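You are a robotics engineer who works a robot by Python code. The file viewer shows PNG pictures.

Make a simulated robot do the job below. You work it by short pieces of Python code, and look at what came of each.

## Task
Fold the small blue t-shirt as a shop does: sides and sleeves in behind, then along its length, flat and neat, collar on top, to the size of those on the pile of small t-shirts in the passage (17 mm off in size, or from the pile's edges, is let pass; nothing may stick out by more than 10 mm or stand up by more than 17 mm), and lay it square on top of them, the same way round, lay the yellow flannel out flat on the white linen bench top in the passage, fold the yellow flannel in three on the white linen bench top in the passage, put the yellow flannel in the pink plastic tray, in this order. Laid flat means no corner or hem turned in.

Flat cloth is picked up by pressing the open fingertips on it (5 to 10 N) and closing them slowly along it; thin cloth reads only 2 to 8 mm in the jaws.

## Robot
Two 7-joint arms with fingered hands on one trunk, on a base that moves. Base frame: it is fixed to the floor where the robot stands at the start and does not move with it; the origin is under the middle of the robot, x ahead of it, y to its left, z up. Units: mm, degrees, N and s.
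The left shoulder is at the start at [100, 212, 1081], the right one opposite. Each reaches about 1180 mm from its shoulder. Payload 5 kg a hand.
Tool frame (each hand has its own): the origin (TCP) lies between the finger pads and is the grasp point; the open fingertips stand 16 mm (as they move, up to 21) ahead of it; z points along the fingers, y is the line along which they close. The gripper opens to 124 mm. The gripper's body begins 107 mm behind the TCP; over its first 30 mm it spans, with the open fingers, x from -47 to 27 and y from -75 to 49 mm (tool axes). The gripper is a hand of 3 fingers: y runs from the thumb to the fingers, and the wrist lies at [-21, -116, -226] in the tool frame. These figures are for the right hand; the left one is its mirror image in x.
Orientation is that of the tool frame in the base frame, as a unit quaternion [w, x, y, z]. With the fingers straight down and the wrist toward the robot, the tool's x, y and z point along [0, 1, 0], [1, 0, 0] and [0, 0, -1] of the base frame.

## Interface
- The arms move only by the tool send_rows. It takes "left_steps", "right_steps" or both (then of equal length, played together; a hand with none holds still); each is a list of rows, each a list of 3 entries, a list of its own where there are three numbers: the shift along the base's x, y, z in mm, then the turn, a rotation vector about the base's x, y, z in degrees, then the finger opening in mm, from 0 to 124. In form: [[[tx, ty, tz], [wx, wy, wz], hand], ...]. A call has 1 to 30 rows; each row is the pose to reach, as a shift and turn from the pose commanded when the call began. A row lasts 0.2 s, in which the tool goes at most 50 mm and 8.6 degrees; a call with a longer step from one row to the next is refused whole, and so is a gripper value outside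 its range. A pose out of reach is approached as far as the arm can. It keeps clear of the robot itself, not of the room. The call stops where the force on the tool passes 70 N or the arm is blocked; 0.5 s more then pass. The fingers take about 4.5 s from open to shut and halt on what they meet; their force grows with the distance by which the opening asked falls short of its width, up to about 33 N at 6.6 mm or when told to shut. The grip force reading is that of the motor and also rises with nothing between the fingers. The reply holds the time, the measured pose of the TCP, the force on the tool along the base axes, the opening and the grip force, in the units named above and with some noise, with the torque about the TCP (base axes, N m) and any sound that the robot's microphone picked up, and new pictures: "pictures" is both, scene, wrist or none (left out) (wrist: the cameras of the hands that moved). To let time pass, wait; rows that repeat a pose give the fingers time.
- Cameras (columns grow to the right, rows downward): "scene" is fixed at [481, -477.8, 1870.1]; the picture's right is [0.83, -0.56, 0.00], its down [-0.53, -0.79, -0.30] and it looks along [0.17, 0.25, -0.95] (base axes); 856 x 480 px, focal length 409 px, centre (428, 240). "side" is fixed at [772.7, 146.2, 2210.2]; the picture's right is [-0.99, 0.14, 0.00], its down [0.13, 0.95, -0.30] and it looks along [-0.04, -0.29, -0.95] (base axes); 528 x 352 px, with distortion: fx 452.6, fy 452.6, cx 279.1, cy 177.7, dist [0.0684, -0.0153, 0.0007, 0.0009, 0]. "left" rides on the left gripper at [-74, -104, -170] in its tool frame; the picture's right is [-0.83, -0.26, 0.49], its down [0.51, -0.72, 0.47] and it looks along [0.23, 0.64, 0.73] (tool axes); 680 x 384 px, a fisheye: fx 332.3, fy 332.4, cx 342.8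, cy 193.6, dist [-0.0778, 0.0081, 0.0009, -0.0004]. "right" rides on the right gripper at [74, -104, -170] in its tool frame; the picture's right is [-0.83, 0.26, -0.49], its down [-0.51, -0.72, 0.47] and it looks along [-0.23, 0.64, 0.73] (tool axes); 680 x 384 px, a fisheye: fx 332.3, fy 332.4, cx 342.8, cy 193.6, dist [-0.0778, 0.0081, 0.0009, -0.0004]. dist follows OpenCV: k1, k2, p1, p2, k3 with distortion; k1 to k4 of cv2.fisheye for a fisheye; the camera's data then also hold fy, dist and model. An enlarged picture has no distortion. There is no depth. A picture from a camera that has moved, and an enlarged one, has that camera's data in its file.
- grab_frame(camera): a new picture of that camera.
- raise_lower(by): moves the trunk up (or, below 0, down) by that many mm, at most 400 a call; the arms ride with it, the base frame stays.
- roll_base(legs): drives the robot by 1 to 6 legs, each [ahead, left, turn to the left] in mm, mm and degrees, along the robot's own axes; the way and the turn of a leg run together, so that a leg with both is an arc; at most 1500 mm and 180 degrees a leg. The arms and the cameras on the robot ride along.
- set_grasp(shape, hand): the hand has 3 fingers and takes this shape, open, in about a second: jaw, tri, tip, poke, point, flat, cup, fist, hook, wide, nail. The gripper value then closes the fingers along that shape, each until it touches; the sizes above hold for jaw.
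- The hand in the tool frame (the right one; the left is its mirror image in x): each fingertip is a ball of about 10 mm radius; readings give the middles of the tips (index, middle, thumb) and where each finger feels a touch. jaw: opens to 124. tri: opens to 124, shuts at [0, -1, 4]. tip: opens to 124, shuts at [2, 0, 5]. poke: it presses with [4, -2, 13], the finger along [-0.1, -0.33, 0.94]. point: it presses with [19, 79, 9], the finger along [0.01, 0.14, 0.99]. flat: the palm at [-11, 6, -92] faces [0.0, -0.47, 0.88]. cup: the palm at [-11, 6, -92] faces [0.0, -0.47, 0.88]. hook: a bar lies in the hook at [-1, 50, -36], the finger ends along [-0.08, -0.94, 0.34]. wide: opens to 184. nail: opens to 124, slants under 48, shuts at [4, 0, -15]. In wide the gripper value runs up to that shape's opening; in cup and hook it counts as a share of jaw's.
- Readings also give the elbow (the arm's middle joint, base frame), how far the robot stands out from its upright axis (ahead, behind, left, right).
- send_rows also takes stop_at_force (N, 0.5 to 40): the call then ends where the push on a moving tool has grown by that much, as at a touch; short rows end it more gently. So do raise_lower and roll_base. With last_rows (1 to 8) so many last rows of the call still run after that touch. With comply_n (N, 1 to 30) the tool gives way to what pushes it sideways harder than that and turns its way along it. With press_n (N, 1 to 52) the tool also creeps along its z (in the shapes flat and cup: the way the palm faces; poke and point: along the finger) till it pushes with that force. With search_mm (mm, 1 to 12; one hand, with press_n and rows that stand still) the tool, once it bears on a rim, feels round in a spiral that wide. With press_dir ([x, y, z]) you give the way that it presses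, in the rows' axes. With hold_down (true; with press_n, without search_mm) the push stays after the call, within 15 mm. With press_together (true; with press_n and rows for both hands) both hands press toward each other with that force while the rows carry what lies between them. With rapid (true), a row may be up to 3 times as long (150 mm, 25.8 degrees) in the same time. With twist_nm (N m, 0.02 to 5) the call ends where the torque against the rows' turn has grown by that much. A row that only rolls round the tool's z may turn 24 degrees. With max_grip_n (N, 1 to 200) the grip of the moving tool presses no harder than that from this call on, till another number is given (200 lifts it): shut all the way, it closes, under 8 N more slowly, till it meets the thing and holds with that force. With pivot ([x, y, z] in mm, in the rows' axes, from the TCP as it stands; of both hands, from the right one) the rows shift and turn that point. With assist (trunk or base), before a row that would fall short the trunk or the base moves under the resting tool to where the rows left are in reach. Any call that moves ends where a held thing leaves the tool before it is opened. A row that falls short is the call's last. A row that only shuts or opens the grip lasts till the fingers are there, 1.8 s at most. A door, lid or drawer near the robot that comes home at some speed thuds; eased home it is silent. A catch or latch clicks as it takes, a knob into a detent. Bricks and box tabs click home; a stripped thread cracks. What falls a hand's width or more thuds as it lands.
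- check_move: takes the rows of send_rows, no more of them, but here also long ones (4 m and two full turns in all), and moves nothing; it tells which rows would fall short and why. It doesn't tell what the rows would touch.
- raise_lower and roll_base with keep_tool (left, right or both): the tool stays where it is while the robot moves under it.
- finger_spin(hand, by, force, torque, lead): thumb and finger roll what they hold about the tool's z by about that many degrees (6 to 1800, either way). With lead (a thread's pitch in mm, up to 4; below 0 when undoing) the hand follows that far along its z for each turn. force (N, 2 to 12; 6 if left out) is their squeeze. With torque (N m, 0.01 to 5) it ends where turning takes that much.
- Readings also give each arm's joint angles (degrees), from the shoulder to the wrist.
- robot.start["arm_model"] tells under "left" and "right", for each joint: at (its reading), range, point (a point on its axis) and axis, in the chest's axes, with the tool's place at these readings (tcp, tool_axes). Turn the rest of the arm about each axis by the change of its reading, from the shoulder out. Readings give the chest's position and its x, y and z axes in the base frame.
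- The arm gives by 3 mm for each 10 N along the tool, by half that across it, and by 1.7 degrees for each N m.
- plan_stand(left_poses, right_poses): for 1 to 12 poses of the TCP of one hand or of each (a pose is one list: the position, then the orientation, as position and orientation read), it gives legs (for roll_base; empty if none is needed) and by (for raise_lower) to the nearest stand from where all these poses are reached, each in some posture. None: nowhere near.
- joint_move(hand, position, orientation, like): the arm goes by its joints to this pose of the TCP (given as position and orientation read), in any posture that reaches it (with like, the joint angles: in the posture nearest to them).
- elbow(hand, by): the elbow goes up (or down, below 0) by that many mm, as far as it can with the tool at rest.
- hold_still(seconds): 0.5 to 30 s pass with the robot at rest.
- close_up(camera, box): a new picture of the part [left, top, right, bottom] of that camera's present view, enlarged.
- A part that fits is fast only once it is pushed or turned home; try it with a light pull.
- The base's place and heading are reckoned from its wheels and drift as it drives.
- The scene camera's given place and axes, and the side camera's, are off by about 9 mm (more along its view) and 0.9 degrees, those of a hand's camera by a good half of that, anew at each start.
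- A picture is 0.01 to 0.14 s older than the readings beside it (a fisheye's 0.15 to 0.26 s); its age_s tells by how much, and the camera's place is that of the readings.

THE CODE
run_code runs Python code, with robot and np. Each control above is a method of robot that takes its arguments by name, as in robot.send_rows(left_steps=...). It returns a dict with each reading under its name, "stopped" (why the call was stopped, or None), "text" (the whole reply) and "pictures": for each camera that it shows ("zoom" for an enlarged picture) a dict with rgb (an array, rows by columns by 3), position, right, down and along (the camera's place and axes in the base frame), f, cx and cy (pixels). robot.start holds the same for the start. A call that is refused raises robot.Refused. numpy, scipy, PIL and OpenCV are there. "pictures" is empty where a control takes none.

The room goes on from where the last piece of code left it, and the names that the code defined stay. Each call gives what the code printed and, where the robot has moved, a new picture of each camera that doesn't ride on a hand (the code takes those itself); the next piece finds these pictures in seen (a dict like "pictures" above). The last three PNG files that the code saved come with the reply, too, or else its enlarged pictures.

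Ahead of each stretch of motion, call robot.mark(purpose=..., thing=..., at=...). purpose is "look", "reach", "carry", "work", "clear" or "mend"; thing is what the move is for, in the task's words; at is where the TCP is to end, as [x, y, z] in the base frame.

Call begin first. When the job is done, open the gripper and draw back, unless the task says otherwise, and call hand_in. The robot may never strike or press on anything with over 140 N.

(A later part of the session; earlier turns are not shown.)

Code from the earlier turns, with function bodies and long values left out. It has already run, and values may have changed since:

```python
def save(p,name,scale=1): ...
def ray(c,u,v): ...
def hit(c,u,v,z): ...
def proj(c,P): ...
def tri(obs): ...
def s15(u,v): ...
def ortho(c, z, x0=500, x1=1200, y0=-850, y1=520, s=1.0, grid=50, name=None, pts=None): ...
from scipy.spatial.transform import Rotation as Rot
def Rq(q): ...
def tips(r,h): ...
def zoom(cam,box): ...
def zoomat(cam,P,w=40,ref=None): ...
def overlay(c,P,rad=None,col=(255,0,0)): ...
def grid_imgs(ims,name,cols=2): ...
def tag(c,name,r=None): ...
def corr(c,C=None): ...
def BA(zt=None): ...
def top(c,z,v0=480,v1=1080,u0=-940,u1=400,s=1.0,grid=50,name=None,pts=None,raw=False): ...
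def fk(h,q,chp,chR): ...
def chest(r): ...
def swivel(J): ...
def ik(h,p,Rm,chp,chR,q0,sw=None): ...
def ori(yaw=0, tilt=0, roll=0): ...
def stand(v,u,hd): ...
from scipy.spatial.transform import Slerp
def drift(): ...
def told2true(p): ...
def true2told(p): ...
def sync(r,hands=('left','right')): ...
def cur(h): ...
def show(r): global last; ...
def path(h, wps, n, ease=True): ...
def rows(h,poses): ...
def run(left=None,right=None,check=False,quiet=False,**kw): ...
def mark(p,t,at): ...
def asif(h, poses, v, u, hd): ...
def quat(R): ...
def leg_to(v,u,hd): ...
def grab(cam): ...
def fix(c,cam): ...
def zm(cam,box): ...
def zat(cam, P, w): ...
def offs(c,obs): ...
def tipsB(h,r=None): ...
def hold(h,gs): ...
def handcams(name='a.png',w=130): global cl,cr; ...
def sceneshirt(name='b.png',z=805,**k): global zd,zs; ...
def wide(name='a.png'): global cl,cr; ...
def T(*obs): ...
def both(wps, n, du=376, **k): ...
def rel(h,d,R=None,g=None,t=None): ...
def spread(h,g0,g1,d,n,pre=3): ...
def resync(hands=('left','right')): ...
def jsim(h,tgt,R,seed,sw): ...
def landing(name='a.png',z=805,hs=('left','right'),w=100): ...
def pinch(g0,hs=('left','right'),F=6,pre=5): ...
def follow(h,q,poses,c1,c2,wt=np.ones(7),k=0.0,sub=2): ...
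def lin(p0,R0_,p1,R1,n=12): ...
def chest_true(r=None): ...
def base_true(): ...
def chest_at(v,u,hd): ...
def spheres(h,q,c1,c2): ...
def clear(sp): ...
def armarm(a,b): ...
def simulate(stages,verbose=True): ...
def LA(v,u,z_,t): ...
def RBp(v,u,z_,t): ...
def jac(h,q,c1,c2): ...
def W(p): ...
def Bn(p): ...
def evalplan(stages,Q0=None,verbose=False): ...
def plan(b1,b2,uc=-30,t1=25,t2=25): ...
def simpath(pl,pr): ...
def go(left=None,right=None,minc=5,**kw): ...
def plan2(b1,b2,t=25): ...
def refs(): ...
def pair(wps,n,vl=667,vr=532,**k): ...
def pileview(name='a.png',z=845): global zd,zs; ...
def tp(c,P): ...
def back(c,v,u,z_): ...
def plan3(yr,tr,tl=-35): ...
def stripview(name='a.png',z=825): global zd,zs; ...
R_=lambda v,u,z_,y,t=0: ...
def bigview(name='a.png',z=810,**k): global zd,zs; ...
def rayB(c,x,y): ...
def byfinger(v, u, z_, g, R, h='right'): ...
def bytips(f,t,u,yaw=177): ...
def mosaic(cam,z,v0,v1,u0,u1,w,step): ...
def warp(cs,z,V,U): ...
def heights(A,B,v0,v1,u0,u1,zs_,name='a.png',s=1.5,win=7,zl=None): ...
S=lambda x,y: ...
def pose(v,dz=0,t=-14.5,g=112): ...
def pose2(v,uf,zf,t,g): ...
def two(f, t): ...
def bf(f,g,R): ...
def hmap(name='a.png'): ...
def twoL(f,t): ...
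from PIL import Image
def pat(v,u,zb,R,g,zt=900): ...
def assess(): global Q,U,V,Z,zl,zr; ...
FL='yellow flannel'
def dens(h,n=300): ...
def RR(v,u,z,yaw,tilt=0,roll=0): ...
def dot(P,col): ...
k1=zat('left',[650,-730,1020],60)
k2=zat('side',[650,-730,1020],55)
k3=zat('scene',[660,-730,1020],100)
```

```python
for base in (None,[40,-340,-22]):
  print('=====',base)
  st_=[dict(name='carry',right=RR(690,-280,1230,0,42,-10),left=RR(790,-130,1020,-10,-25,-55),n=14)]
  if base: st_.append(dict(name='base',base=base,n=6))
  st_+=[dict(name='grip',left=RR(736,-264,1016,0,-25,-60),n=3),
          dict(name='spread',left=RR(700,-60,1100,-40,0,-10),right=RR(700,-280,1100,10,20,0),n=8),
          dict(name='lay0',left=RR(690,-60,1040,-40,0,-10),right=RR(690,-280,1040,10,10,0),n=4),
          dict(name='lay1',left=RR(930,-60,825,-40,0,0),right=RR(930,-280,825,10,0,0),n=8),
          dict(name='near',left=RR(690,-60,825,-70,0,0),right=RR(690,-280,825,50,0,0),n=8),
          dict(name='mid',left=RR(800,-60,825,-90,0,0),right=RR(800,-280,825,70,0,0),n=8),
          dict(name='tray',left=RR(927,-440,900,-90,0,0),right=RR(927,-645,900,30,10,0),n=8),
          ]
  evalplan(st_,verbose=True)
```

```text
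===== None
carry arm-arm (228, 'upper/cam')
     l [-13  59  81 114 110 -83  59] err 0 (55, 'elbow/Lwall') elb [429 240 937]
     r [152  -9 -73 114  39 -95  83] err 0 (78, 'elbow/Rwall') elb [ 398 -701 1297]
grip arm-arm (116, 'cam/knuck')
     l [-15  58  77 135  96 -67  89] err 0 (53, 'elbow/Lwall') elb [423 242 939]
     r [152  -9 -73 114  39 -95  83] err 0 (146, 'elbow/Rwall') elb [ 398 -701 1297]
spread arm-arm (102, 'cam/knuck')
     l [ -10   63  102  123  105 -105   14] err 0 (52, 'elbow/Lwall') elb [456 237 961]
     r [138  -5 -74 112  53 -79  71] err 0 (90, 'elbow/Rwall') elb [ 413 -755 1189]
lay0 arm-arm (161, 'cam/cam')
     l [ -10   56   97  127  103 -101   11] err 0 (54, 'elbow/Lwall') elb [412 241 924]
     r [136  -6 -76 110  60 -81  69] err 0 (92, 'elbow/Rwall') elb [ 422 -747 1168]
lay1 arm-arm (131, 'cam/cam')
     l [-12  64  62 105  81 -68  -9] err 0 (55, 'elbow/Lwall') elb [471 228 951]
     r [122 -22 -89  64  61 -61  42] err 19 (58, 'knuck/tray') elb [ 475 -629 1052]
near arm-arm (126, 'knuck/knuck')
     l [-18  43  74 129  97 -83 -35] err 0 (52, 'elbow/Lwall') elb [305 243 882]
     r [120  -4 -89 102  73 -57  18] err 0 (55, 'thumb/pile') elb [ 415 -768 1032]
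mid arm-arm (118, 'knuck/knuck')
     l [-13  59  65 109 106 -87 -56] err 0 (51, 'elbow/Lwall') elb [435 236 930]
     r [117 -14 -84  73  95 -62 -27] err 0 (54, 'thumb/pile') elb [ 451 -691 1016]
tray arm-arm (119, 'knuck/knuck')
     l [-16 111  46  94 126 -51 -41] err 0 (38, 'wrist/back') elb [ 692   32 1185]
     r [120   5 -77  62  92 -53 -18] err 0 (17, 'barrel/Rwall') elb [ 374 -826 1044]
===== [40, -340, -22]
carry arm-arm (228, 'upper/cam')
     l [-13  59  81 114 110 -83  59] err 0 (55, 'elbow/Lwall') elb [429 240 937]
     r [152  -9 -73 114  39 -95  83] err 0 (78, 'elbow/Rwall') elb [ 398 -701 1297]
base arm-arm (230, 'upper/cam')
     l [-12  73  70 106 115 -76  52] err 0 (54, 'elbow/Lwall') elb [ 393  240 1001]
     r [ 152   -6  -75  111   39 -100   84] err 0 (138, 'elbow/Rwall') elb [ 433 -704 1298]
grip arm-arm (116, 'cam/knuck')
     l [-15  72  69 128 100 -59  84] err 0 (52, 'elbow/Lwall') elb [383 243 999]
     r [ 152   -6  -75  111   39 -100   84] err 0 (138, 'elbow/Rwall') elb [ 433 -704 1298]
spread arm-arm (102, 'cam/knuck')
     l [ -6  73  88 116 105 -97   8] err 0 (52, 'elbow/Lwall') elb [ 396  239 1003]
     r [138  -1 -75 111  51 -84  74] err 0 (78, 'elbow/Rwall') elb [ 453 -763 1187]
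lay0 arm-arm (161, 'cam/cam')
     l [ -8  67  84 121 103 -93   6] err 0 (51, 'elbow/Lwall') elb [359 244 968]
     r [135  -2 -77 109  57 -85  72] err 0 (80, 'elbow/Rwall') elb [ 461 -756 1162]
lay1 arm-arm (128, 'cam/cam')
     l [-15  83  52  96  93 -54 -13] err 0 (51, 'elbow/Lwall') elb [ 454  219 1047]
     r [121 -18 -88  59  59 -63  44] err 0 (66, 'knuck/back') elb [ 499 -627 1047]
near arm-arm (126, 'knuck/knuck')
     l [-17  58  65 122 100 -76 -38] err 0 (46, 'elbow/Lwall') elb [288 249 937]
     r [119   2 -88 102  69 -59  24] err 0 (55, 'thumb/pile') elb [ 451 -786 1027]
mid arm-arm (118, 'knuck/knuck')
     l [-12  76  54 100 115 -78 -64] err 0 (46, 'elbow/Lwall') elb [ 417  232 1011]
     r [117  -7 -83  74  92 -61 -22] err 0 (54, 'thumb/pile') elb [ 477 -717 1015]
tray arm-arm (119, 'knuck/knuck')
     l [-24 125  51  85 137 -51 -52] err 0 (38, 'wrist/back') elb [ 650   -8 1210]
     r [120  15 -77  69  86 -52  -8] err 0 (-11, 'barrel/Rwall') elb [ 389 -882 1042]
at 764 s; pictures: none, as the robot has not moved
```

```python
Rl=ori(-23,0,-60)
pr=path('right',[([700,-560,1265],ori(0,42,-10),0),([690,-270,1245],ori(0,42,-10),0)],24)
pl=path('left',[([785,-150,985],ori(-85,4,-25),40),([790,-110,1060],Rl,34)],24)
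print(max(np.degrees((pl[i+1][1]*pl[i][1].inv()).magnitude()) for i in range(23)))
simpath(pl,pr)
mark('carry',FL,[690,-270,1245])
r=go(left=pl,right=pr)
def hang(P):
    global k1,k2,k3,k4
    k1=zat('left',P,90);k2=zat('side',P,55);k3=zat('scene',P,110)
    Image.fromarray(k1['rgb']).save('k1.png'); Image.fromarray(k2['rgb']).resize((1056,708),Image.BICUBIC).save('k2.png'); Image.fromarray(k3['rgb']).save('k3.png')
hang([725,-255,1040])
```

```text
6.102089361288068
left [ -2  54  79 111 118 -79  33] err 0 (32, 'elbow/bench') elb [426. 219. 884.]
right [154 -10 -72 112  40 -95  82] err 0 (73, 'barrel/Rwall') elb [ 396. -690. 1308.]
arm-arm (247, 'upper/cam')
sim left [ -2  54  79 111 118 -79  33] err 0 (32, 'elbow/bench')
sim right [154 -10 -72 112  40 -95  82] err 0 (73, 'barrel/Rwall')
sim arm-arm (247, 'upper/cam')
t 769.6 stopped None
  left [ 790.7 -110.9 1059.3] F [-1.2  0.8 -0.5] w 35.1 g 0.1 elb [424. 222. 888.] sw 49 [ -4  55  80 111 119 -78  33]
  right [ 691.5 -269.9 1244.2] F [-0.2  0.9 -1.7] w 0.6 g 33.0 elb [ 339. -674. 1394.] sw -122 [167  -7 -80 112  49 -85  92]
   {"left joints allow a turn about the tool's z of": [120.0, -110.0], "right joints allow a turn about the tool's z of": [50.0, -170.0]}
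at 770 s; pictures: scene, side, k1.png, k2.png, k3.png
```

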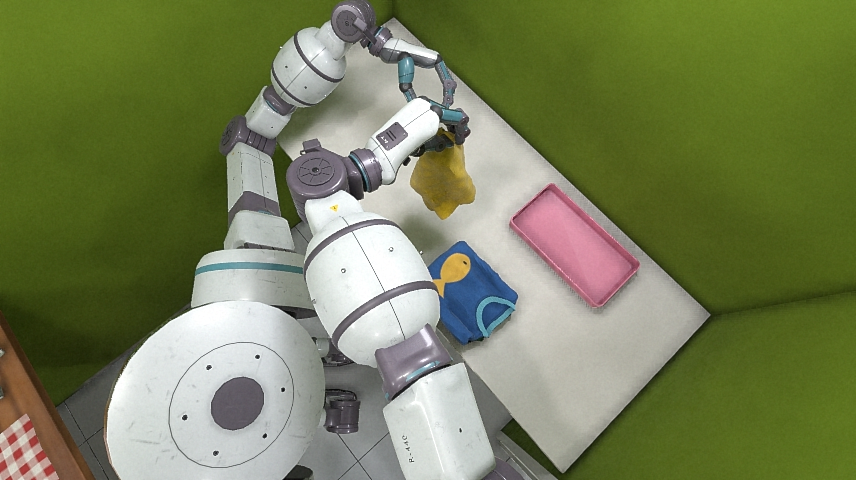

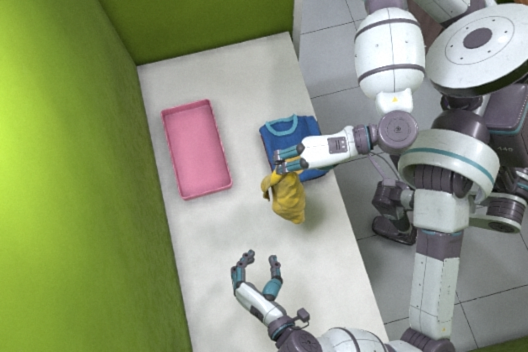

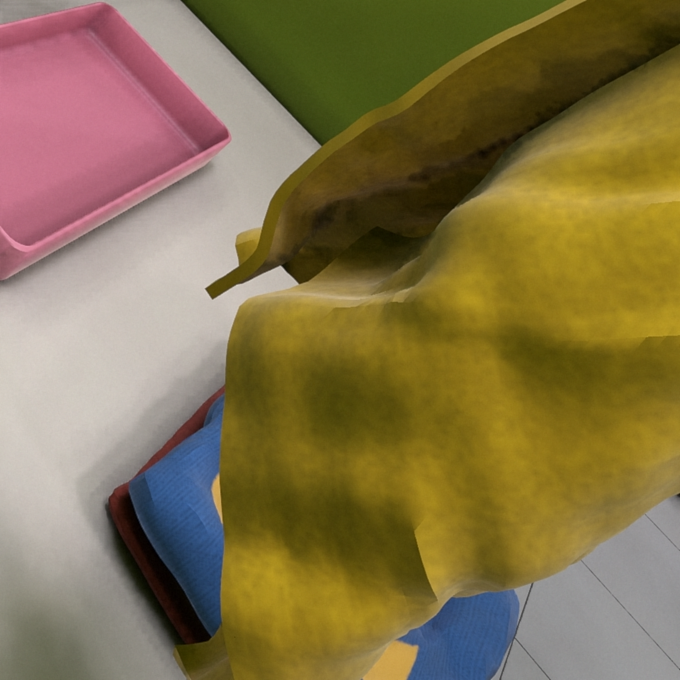

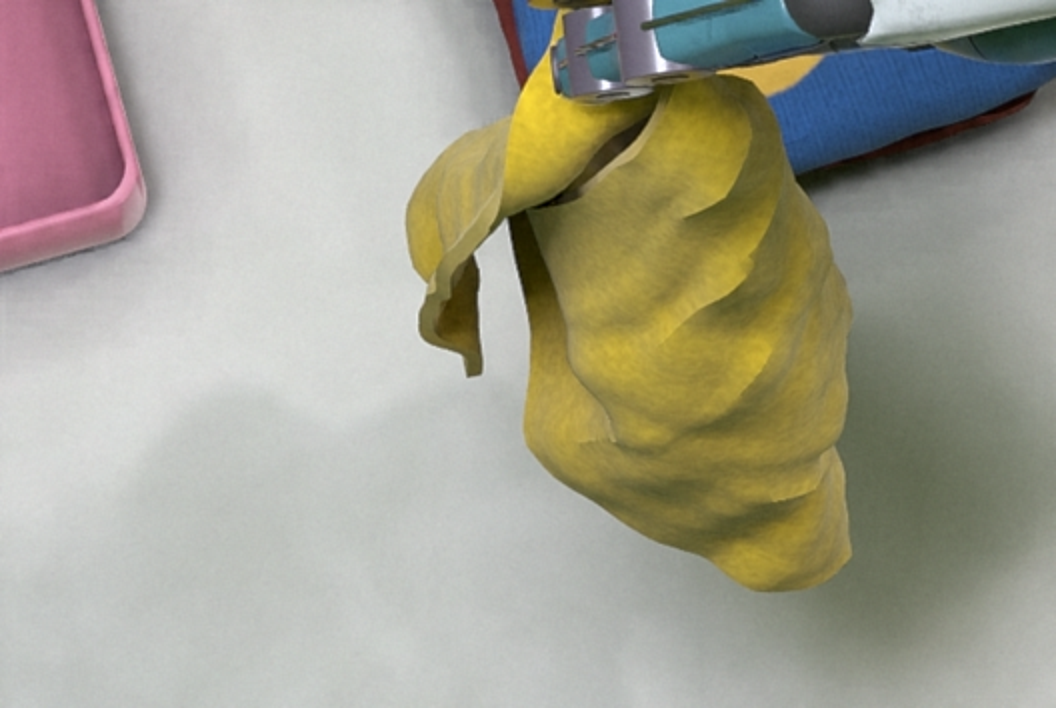

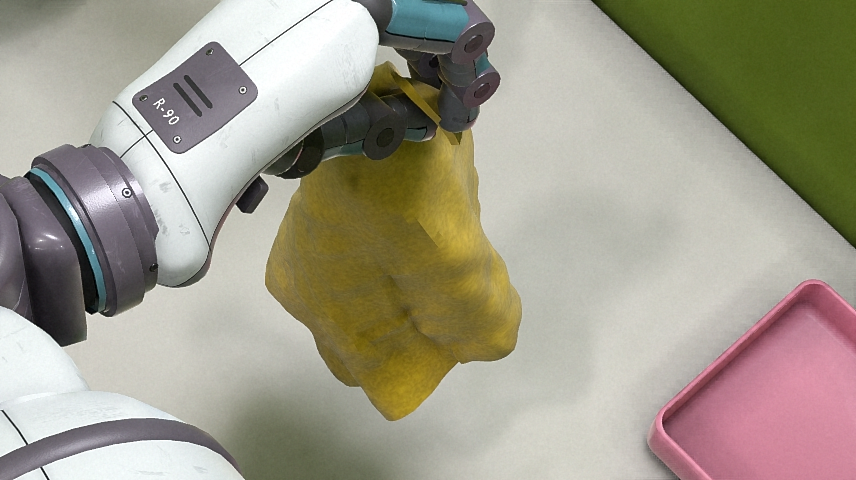

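```python
for nm,a,b in(('C',(209,294),(474,376)),('Cbend',(258,258),(468,350)),('hemC',(272,205),(428,335)),('lowbend',(238,310),(528,445)),('behind',(238,238),(410,225))):
    print(nm,T((k1,*a),(k2,b[0]/2,b[1]/2)))
print(tipsB('left').round(), tipsB('right').round())
k4=grab('left');k5=grab('right');grid_imgs([k4['rgb'],k5['rgb']],'k4.png')
```

```text
C (array([ 739.8, -258.3, 1019.7]), [0.2, 0.2])
Cbend (array([ 739.9, -260. , 1042.9]), [0.8, 0.8])
hemC (array([ 750.1, -263. , 1058.5]), [0.7, 0.7])
lowbend (array([ 731.1, -229.3, 1043. ]), [0.4, 0.4])
behind (array([ 747.9, -307.4, 1015.3]), [1.7, 1.7])
[[ 813. -131. 1064.]
 [ 817. -118. 1045.]
 [ 764. -103. 1058.]] [[ 703. -265. 1246.]
 [ 697. -284. 1249.]
 [ 688. -271. 1238.]]
at 772 s; pictures: k4.png
```

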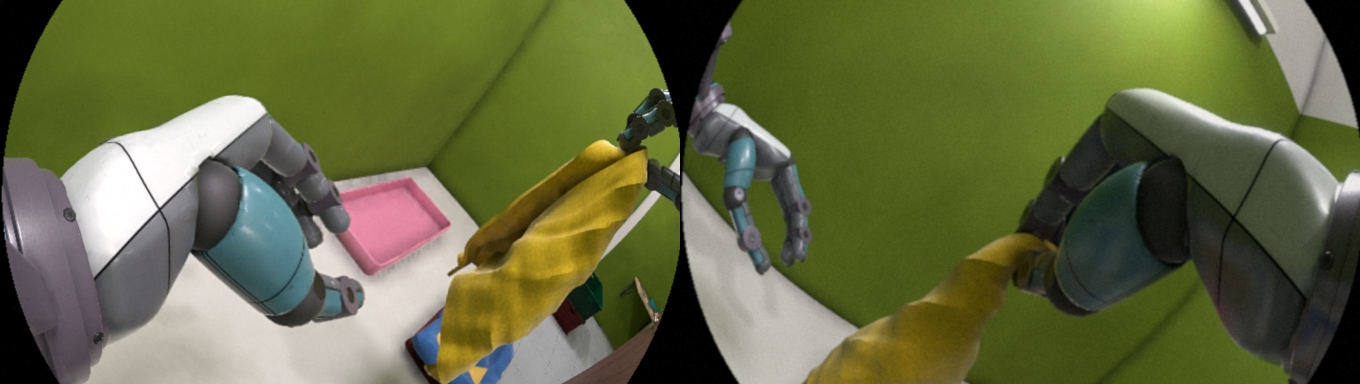

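```python
Rl=ori(-30,0,-72); G=np.array([742,-275,1034.])
pl=path('left',[([772,-205,1005],ori(-28,0,-68),32),([750,-262,992],Rl,30),([744,-274,1010],Rl,30),(G,Rl,30)],13)
simpath(pl,[cur('right')]*len(pl))
mark('reach',FL,G)
r=go(left=pl)
hang([735,-265,1040]); print(tipsB('left').round())
```

```text
left [  1  55  61 124 121 -59  39] err 0 (13, 'elbow/bench') elb [442. 206. 868.]
right [167  -7 -80 112  49 -85  92] err 0 (189, 'elbow/Rwall') elb [ 340. -676. 1393.]
arm-arm (181, 'cam/thumb')
sim left [  1  55  61 124 121 -59  39] err 0 (13, 'elbow/bench')
sim arm-arm (181, 'cam/thumb')
t 774.8 stopped None
  left [ 741.5 -274.8 1033.7] F [-1.6  1.  -1.1] w 31.0 g 0.2 elb [442. 207. 870.] sw 56 [  0  55  61 124 121 -59  39]
  right [ 691.1 -270.2 1244.7] F [-0.2  0.5 -2. ] w 0.6 g 32.3 elb [ 339. -674. 1394.] sw -122 [167  -7 -80 112  49 -85  92]
   {"left joints allow a turn about the tool's z of": [190.0, -150.0]}
[[ 758. -292. 1040.]
 [ 764. -286. 1018.]
 [ 717. -265. 1033.]]
at 775 s; pictures: scene, side, k1.png, k2.png, k3.png
```

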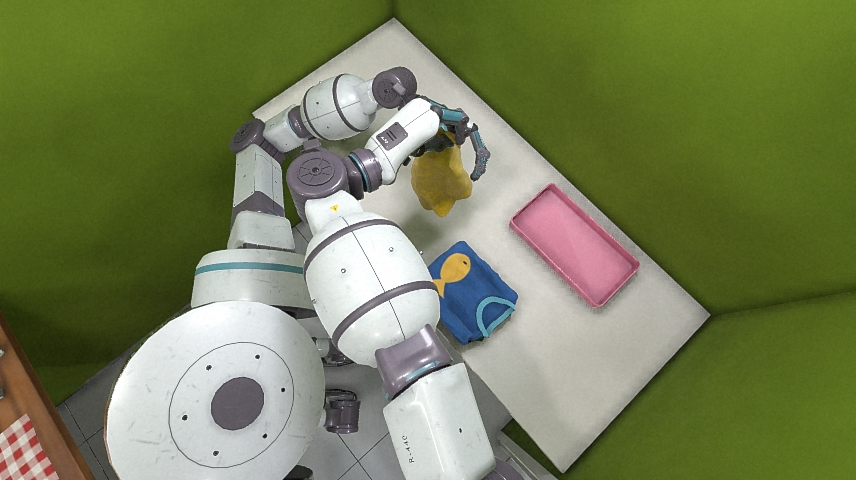

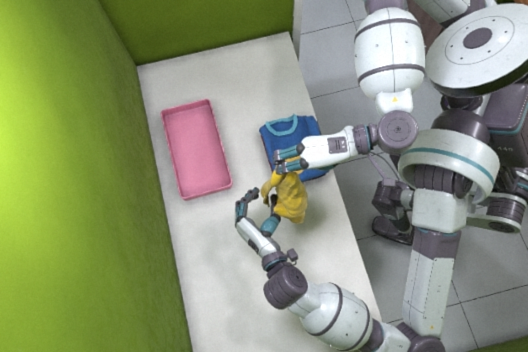

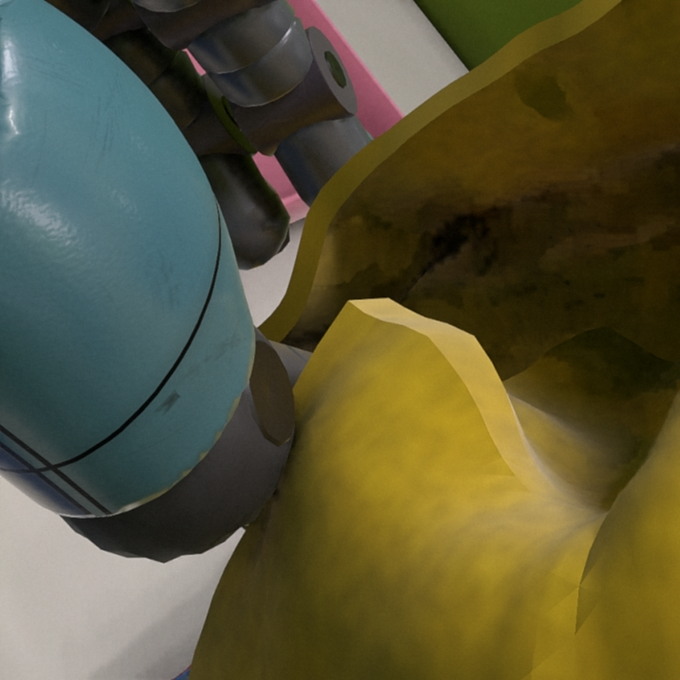

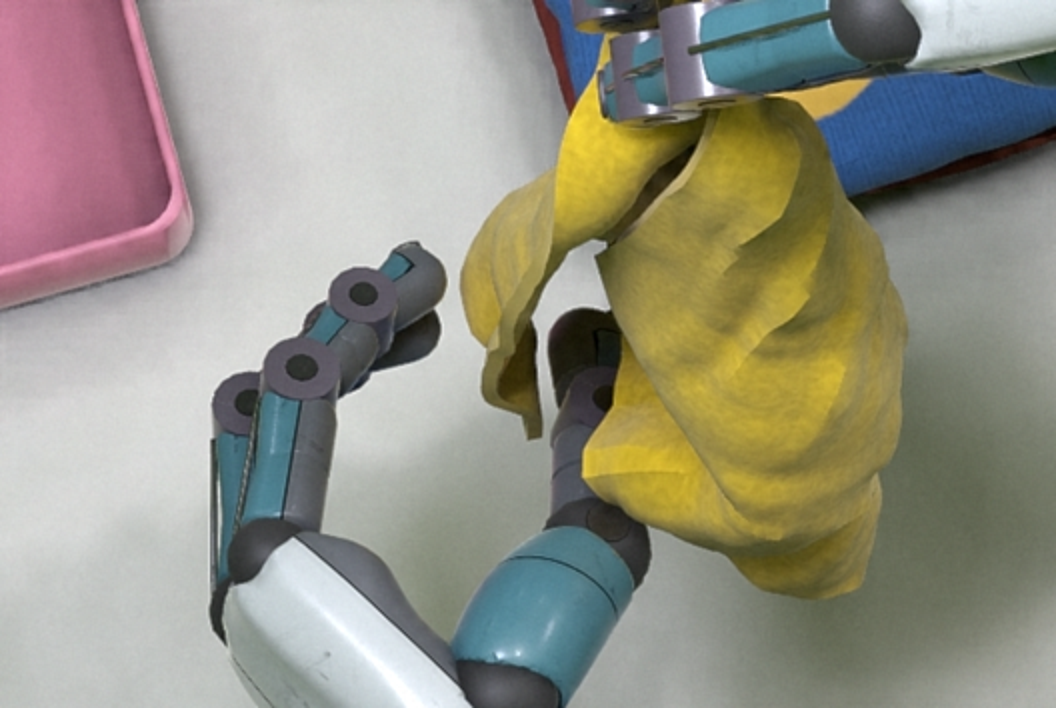

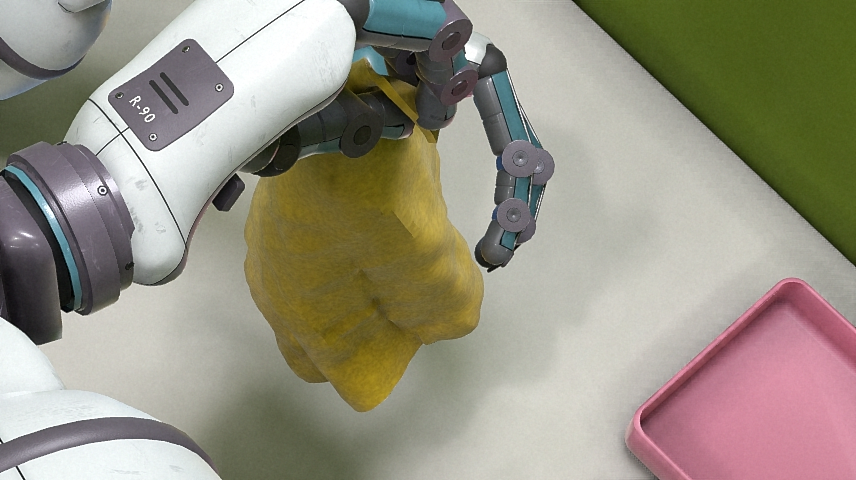

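```python
mark('reach',FL,G+np.array([-5,3,3]))
pl=[(G+np.array([-5,3,3])*k,Rl,g) for k,g in((0.4,24),(0.8,17),(1,10),(1,4),(1,0),(1,0))]
r=go(left=pl)
hang([735,-265,1040]); print(tipsB('left').round())
```

```text
sim left [  1  54  62 124 121 -59  39] err 0 (14, 'elbow/bench')
sim arm-arm (179, 'cam/thumb')
t 777.4 stopped None
  left [ 737.  -271.9 1037.5] F [-1.7  1.3 -0.6] w 0.4 g 33.0 elb [439. 207. 869.] sw 56 [  0  54  62 124 121 -60  40]
  right [ 691.  -270.1 1244.7] F [-0.1  0.7 -2.3] w 0.6 g 33.1 elb [ 339. -674. 1394.] sw -122 [167  -7 -80 112  49 -85  92]
   {'left_mean force': [-1.84, 0.99, -0.72], 'right_mean force': [-0.27, 0.6, -2.0], "left joints allow a turn about the tool's z of": [190.0, -150.0]}
[[ 741. -282. 1045.]
 [ 743. -273. 1022.]
 [ 735. -270. 1034.]]
at 778 s; pictures: scene, side, k1.png, k2.png, k3.png
```

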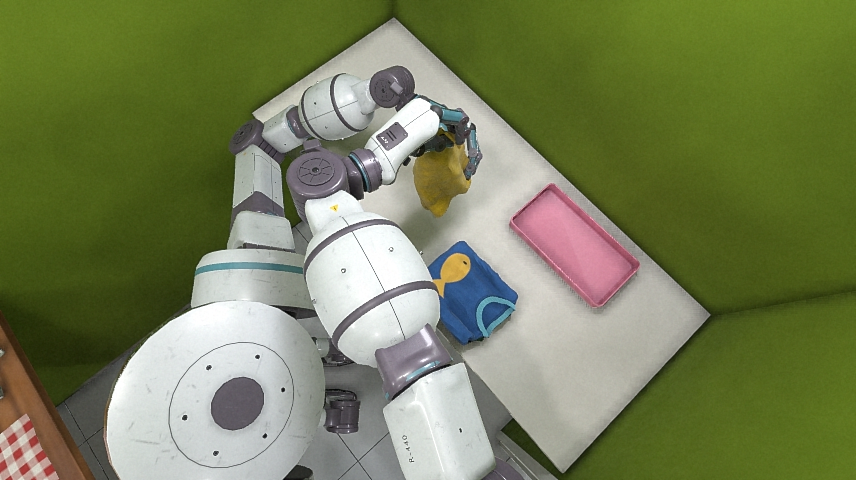

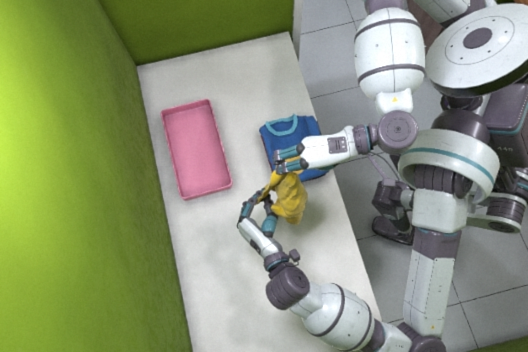

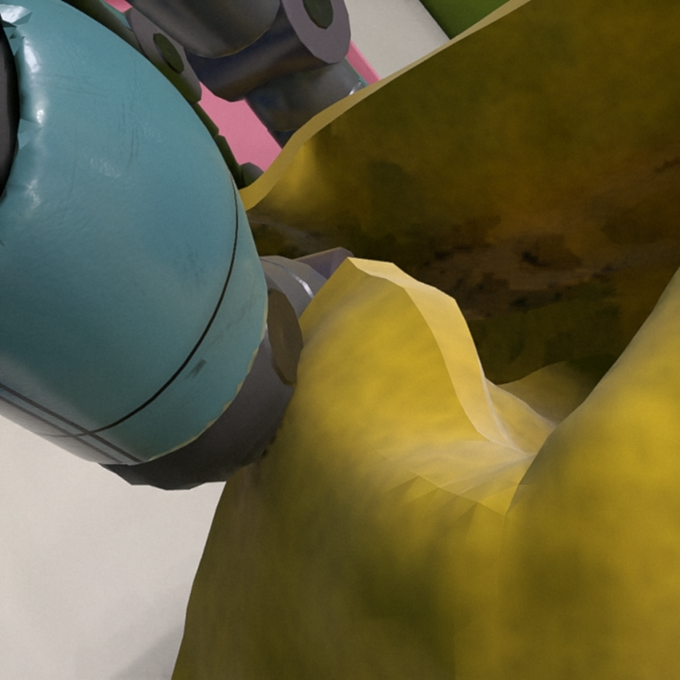

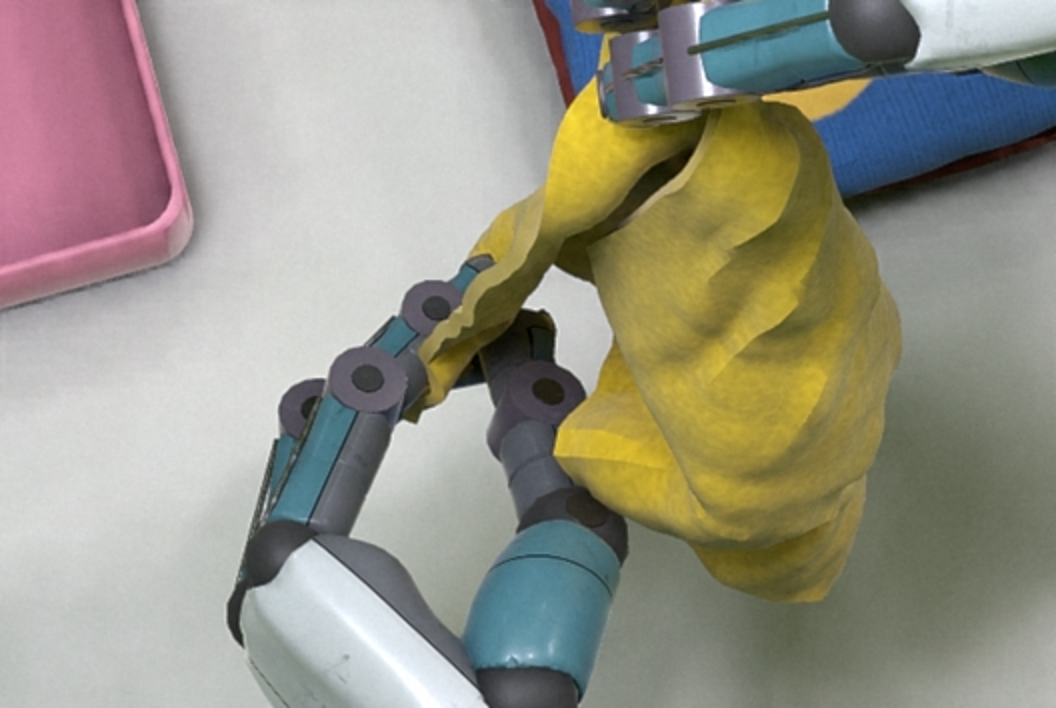

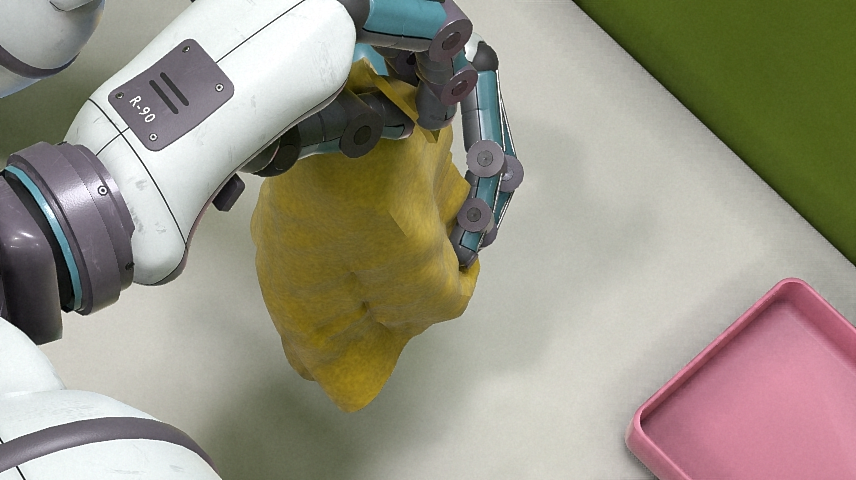

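```python
pL,RL0,_=cur('left');pR,RR0,_=cur('right')
n=18;s=np.arange(1,n+1)/n;s=0.5*s+0.5*(0.5-0.5*np.cos(np.pi*s))
R1=ori(-30,0,-15);R2=ori(10,22,5);pR1=np.array([700,-275,1110.])
d0=(pL-pR);d0/=np.linalg.norm(d0);d1=np.array([0,1,0.]);om=np.arccos(d0@d1)
pl=[];pr=[]
for k in s:
    q=pR+(pR1-pR)*k; d=(np.sin((1-k)*om)*d0+np.sin(k*om)*d1)/np.sin(om)
    pr.append((q,Slerp([0,1],Rot.concatenate([RR0,R2]))(k),0.)); pl.append((q+d*(212-6*np.sin(np.pi*k)-2*k)+np.array([14*np.sin(np.pi*k),0,0]),Slerp([0,1],Rot.concatenate([RL0,R1]))(k),0.))
simpath(pl,pr)
mark('work',FL,pl[-1][0])
r=go(left=pl,right=pr)
k1=grab('left');k5=grab('right');k2=zat('side',[700,-170,980],80);k3=zat('scene',[700,-170,980],140)
grid_imgs([k1['rgb'],k5['rgb']],'k1.png');Image.fromarray(k2['rgb']).resize((1056,708),Image.BICUBIC).save('k2.png'); Image.fromarray(k3['rgb']).save('k3.png')
```

```text
left [  -9   63  103  123  104 -105   26] err 0 (17, 'elbow/bench') elb [458. 236. 958.]
right [150  -1 -82 113  58 -64  81] err 0 (94, 'elbow/Rwall') elb [ 372. -766. 1275.]
arm-arm (179, 'cam/cam')
sim left [  -9   63  103  123  104 -105   26] err 0 (17, 'elbow/bench')
sim right [150  -1 -82 113  58 -64  81] err 0 (94, 'elbow/Rwall')
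sim arm-arm (179, 'cam/cam')
t 782.1 stopped None
  left [ 699.6  -64.8 1109.9] F [-0.3 -0.1 -0.6] w 0.0 g 32.9 elb [452. 240. 964.] sw 41 [ -12   63  104  124  104 -104   25]
  right [ 698.7 -275.6 1111.1] F [-1.1  0.4 -1. ] w 0.6 g 32.6 elb [ 372. -767. 1276.] sw -105 [149  -1 -82 113  58 -64  80]
   {"left joints allow a turn about the tool's z of": [100.0, -70.0], "right joints allow a turn about the tool's z of": [110.0, -220.0]}
at 783 s; pictures: scene, side, k1.png, k2.png, k3.png
```

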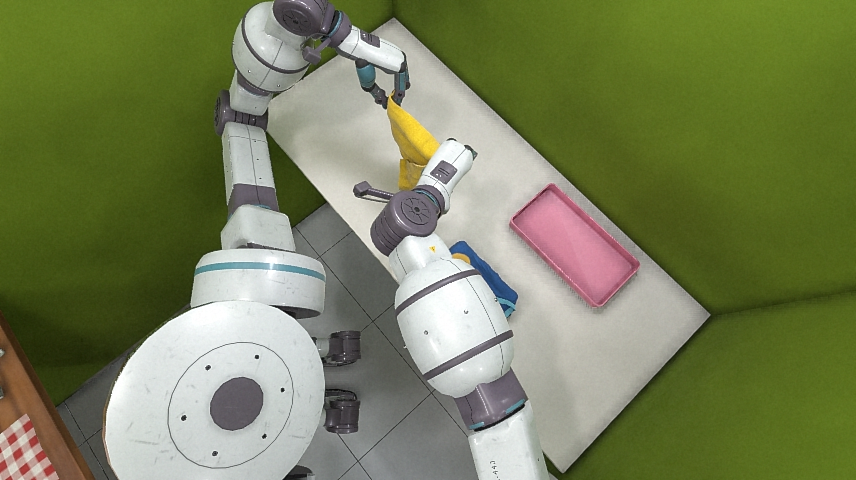

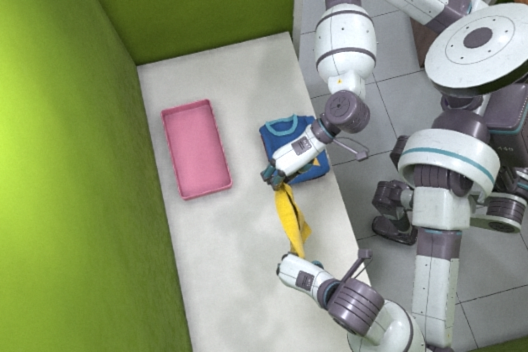

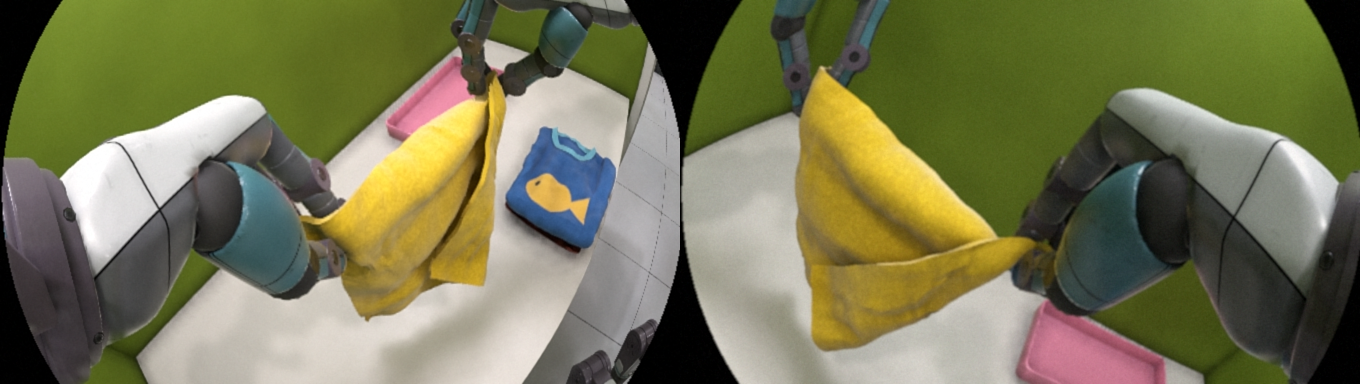

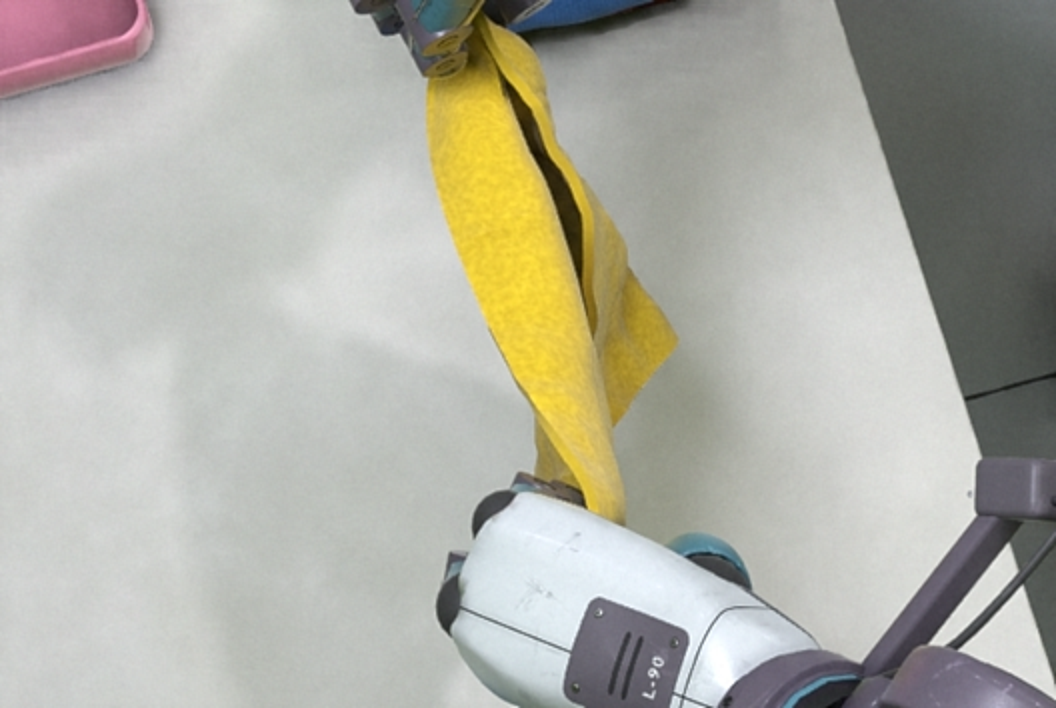

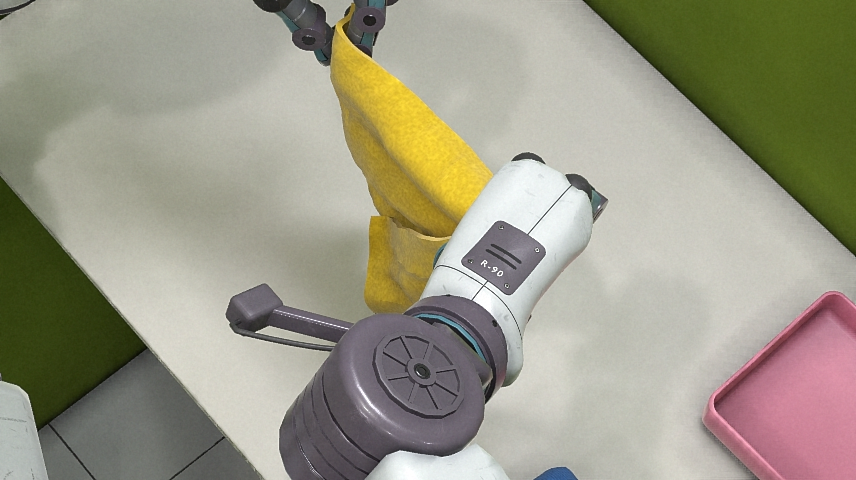

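```python
k1=zat('left',[700,-265,1085],57);k5=zat('right',[700,-255,1095],70);k6=zat('right',[700,-75,1100],57);k7=zat('left',[690,-190,950],100)
grid_imgs([k1['rgb'],k5['rgb'],k6['rgb'],k7['rgb']],'k1.png')
```

```text
at 784 s; pictures: k1.png
```

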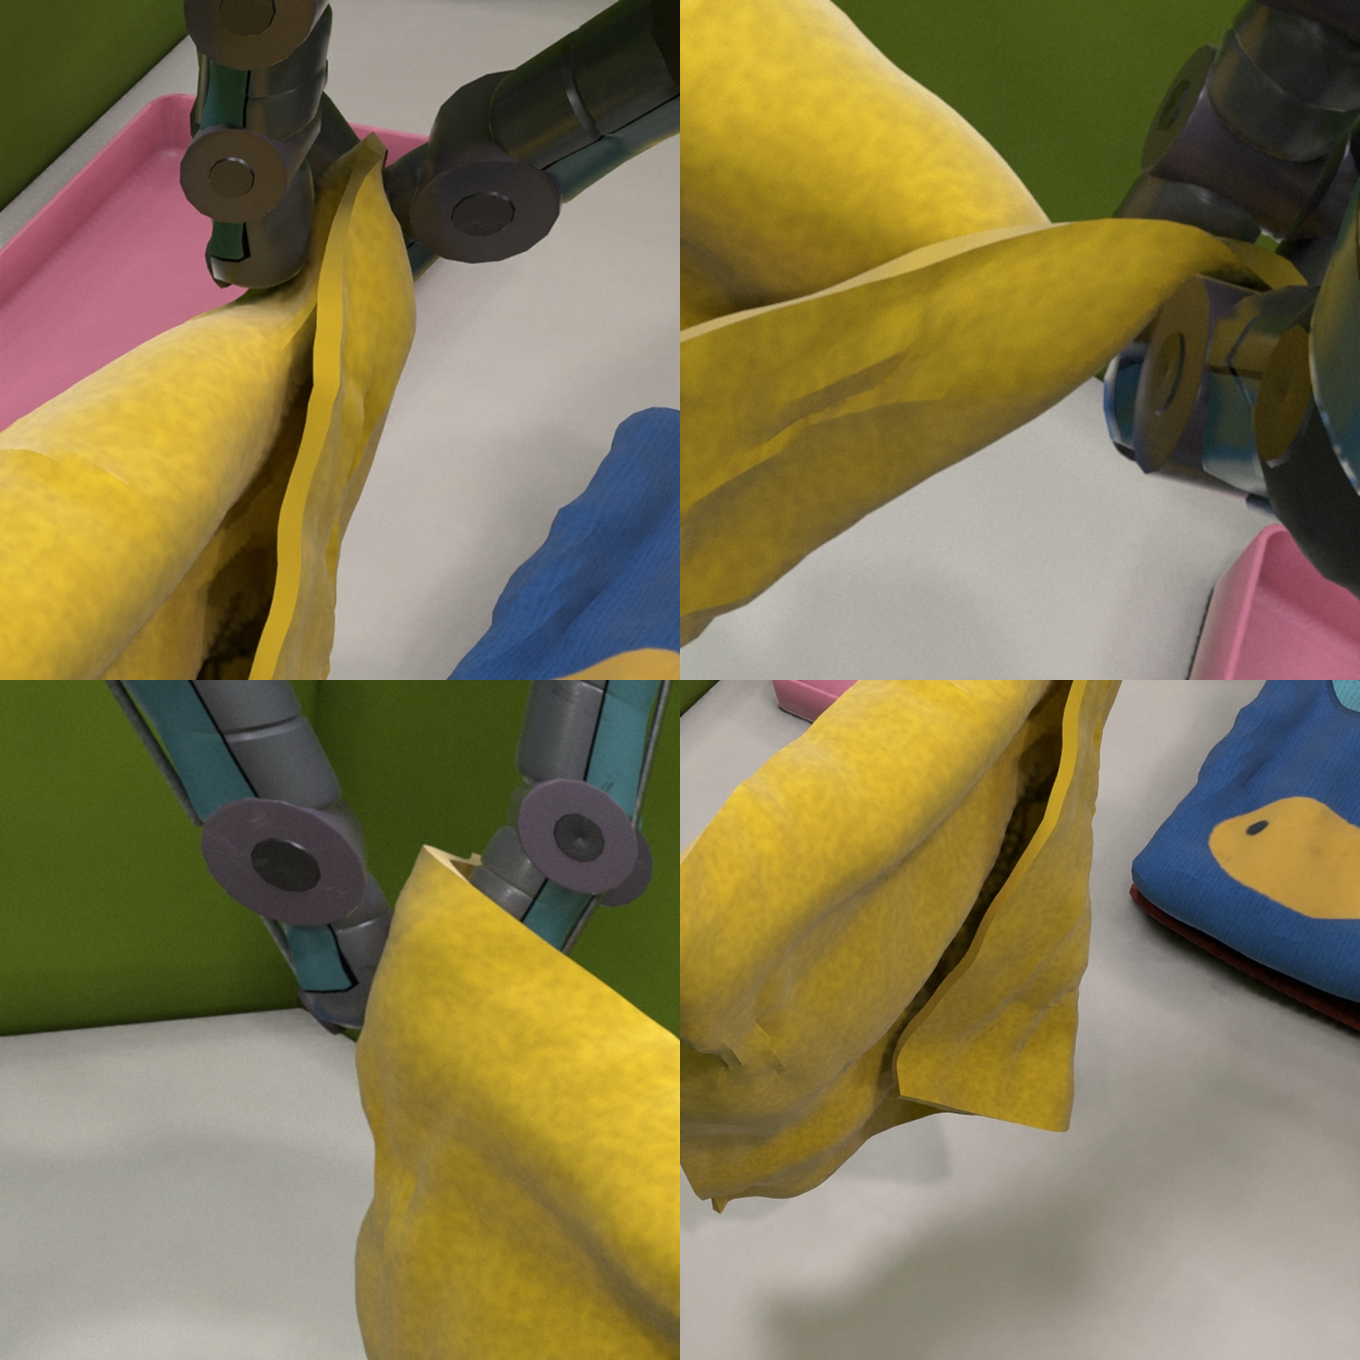

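```python
pr=path('right',[([690,-284,1095],ori(100,0,-10),0)],16)
pl=path('left',[([690,-66,1095],ori(-35,0,-10),0)],16)
simpath(pl,pr)
mark('work',FL,pr[-1][0])
r=go(left=pl,right=pr)
def sheet(P):
    global k1,k2,k3,k5
    k1=grab('left');k5=grab('right');k2=zat('side',P,80);k3=zat('scene',P,140)
    grid_imgs([k1['rgb'],k5['rgb']],'k1.png');Image.fromarray(k2['rgb']).resize((1056,708),Image.BICUBIC).save('k2.png'); Image.fromarray(k3['rgb']).save('k3.png')
sheet([690,-170,980])
```

```text
left [ -11   62  103  126  104 -104   20] err 0 (54, 'elbow/Lwall') elb [446. 241. 958.]
right [137  -8 -72  84 119 -74 -47] err 0 (71, 'elbow/Rwall') elb [ 428. -730. 1185.]
arm-arm (143, 'knuck/knuck')
sim left [ -11   62  103  126  104 -104   20] err 0 (54, 'elbow/Lwall')
sim right [137  -8 -72  84 119 -74 -47] err 0 (71, 'elbow/Rwall')
sim arm-arm (143, 'knuck/knuck')
t 787.2 stopped None
  left [ 690.1  -68.1 1094.7] F [-0.9 -7.7 -0.7] w 0.0 g 32.7 elb [437. 247. 969.] sw 44 [ -16   62  106  126  104 -102   20]
  right [ 690.4 -280.7 1095.5] F [-0.3  7.5 -1. ] w 0.0 g 33.2 elb [ 403. -729. 1258.] sw -101 [148  -6 -83  84 133 -65 -54]
   {"left joints allow a turn about the tool's z of": [100.0, -70.0], "right joints allow a turn about the tool's z of": [160.0, -70.0]}
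at 788 s; pictures: scene, side, k1.png, k2.png, k3.png
```

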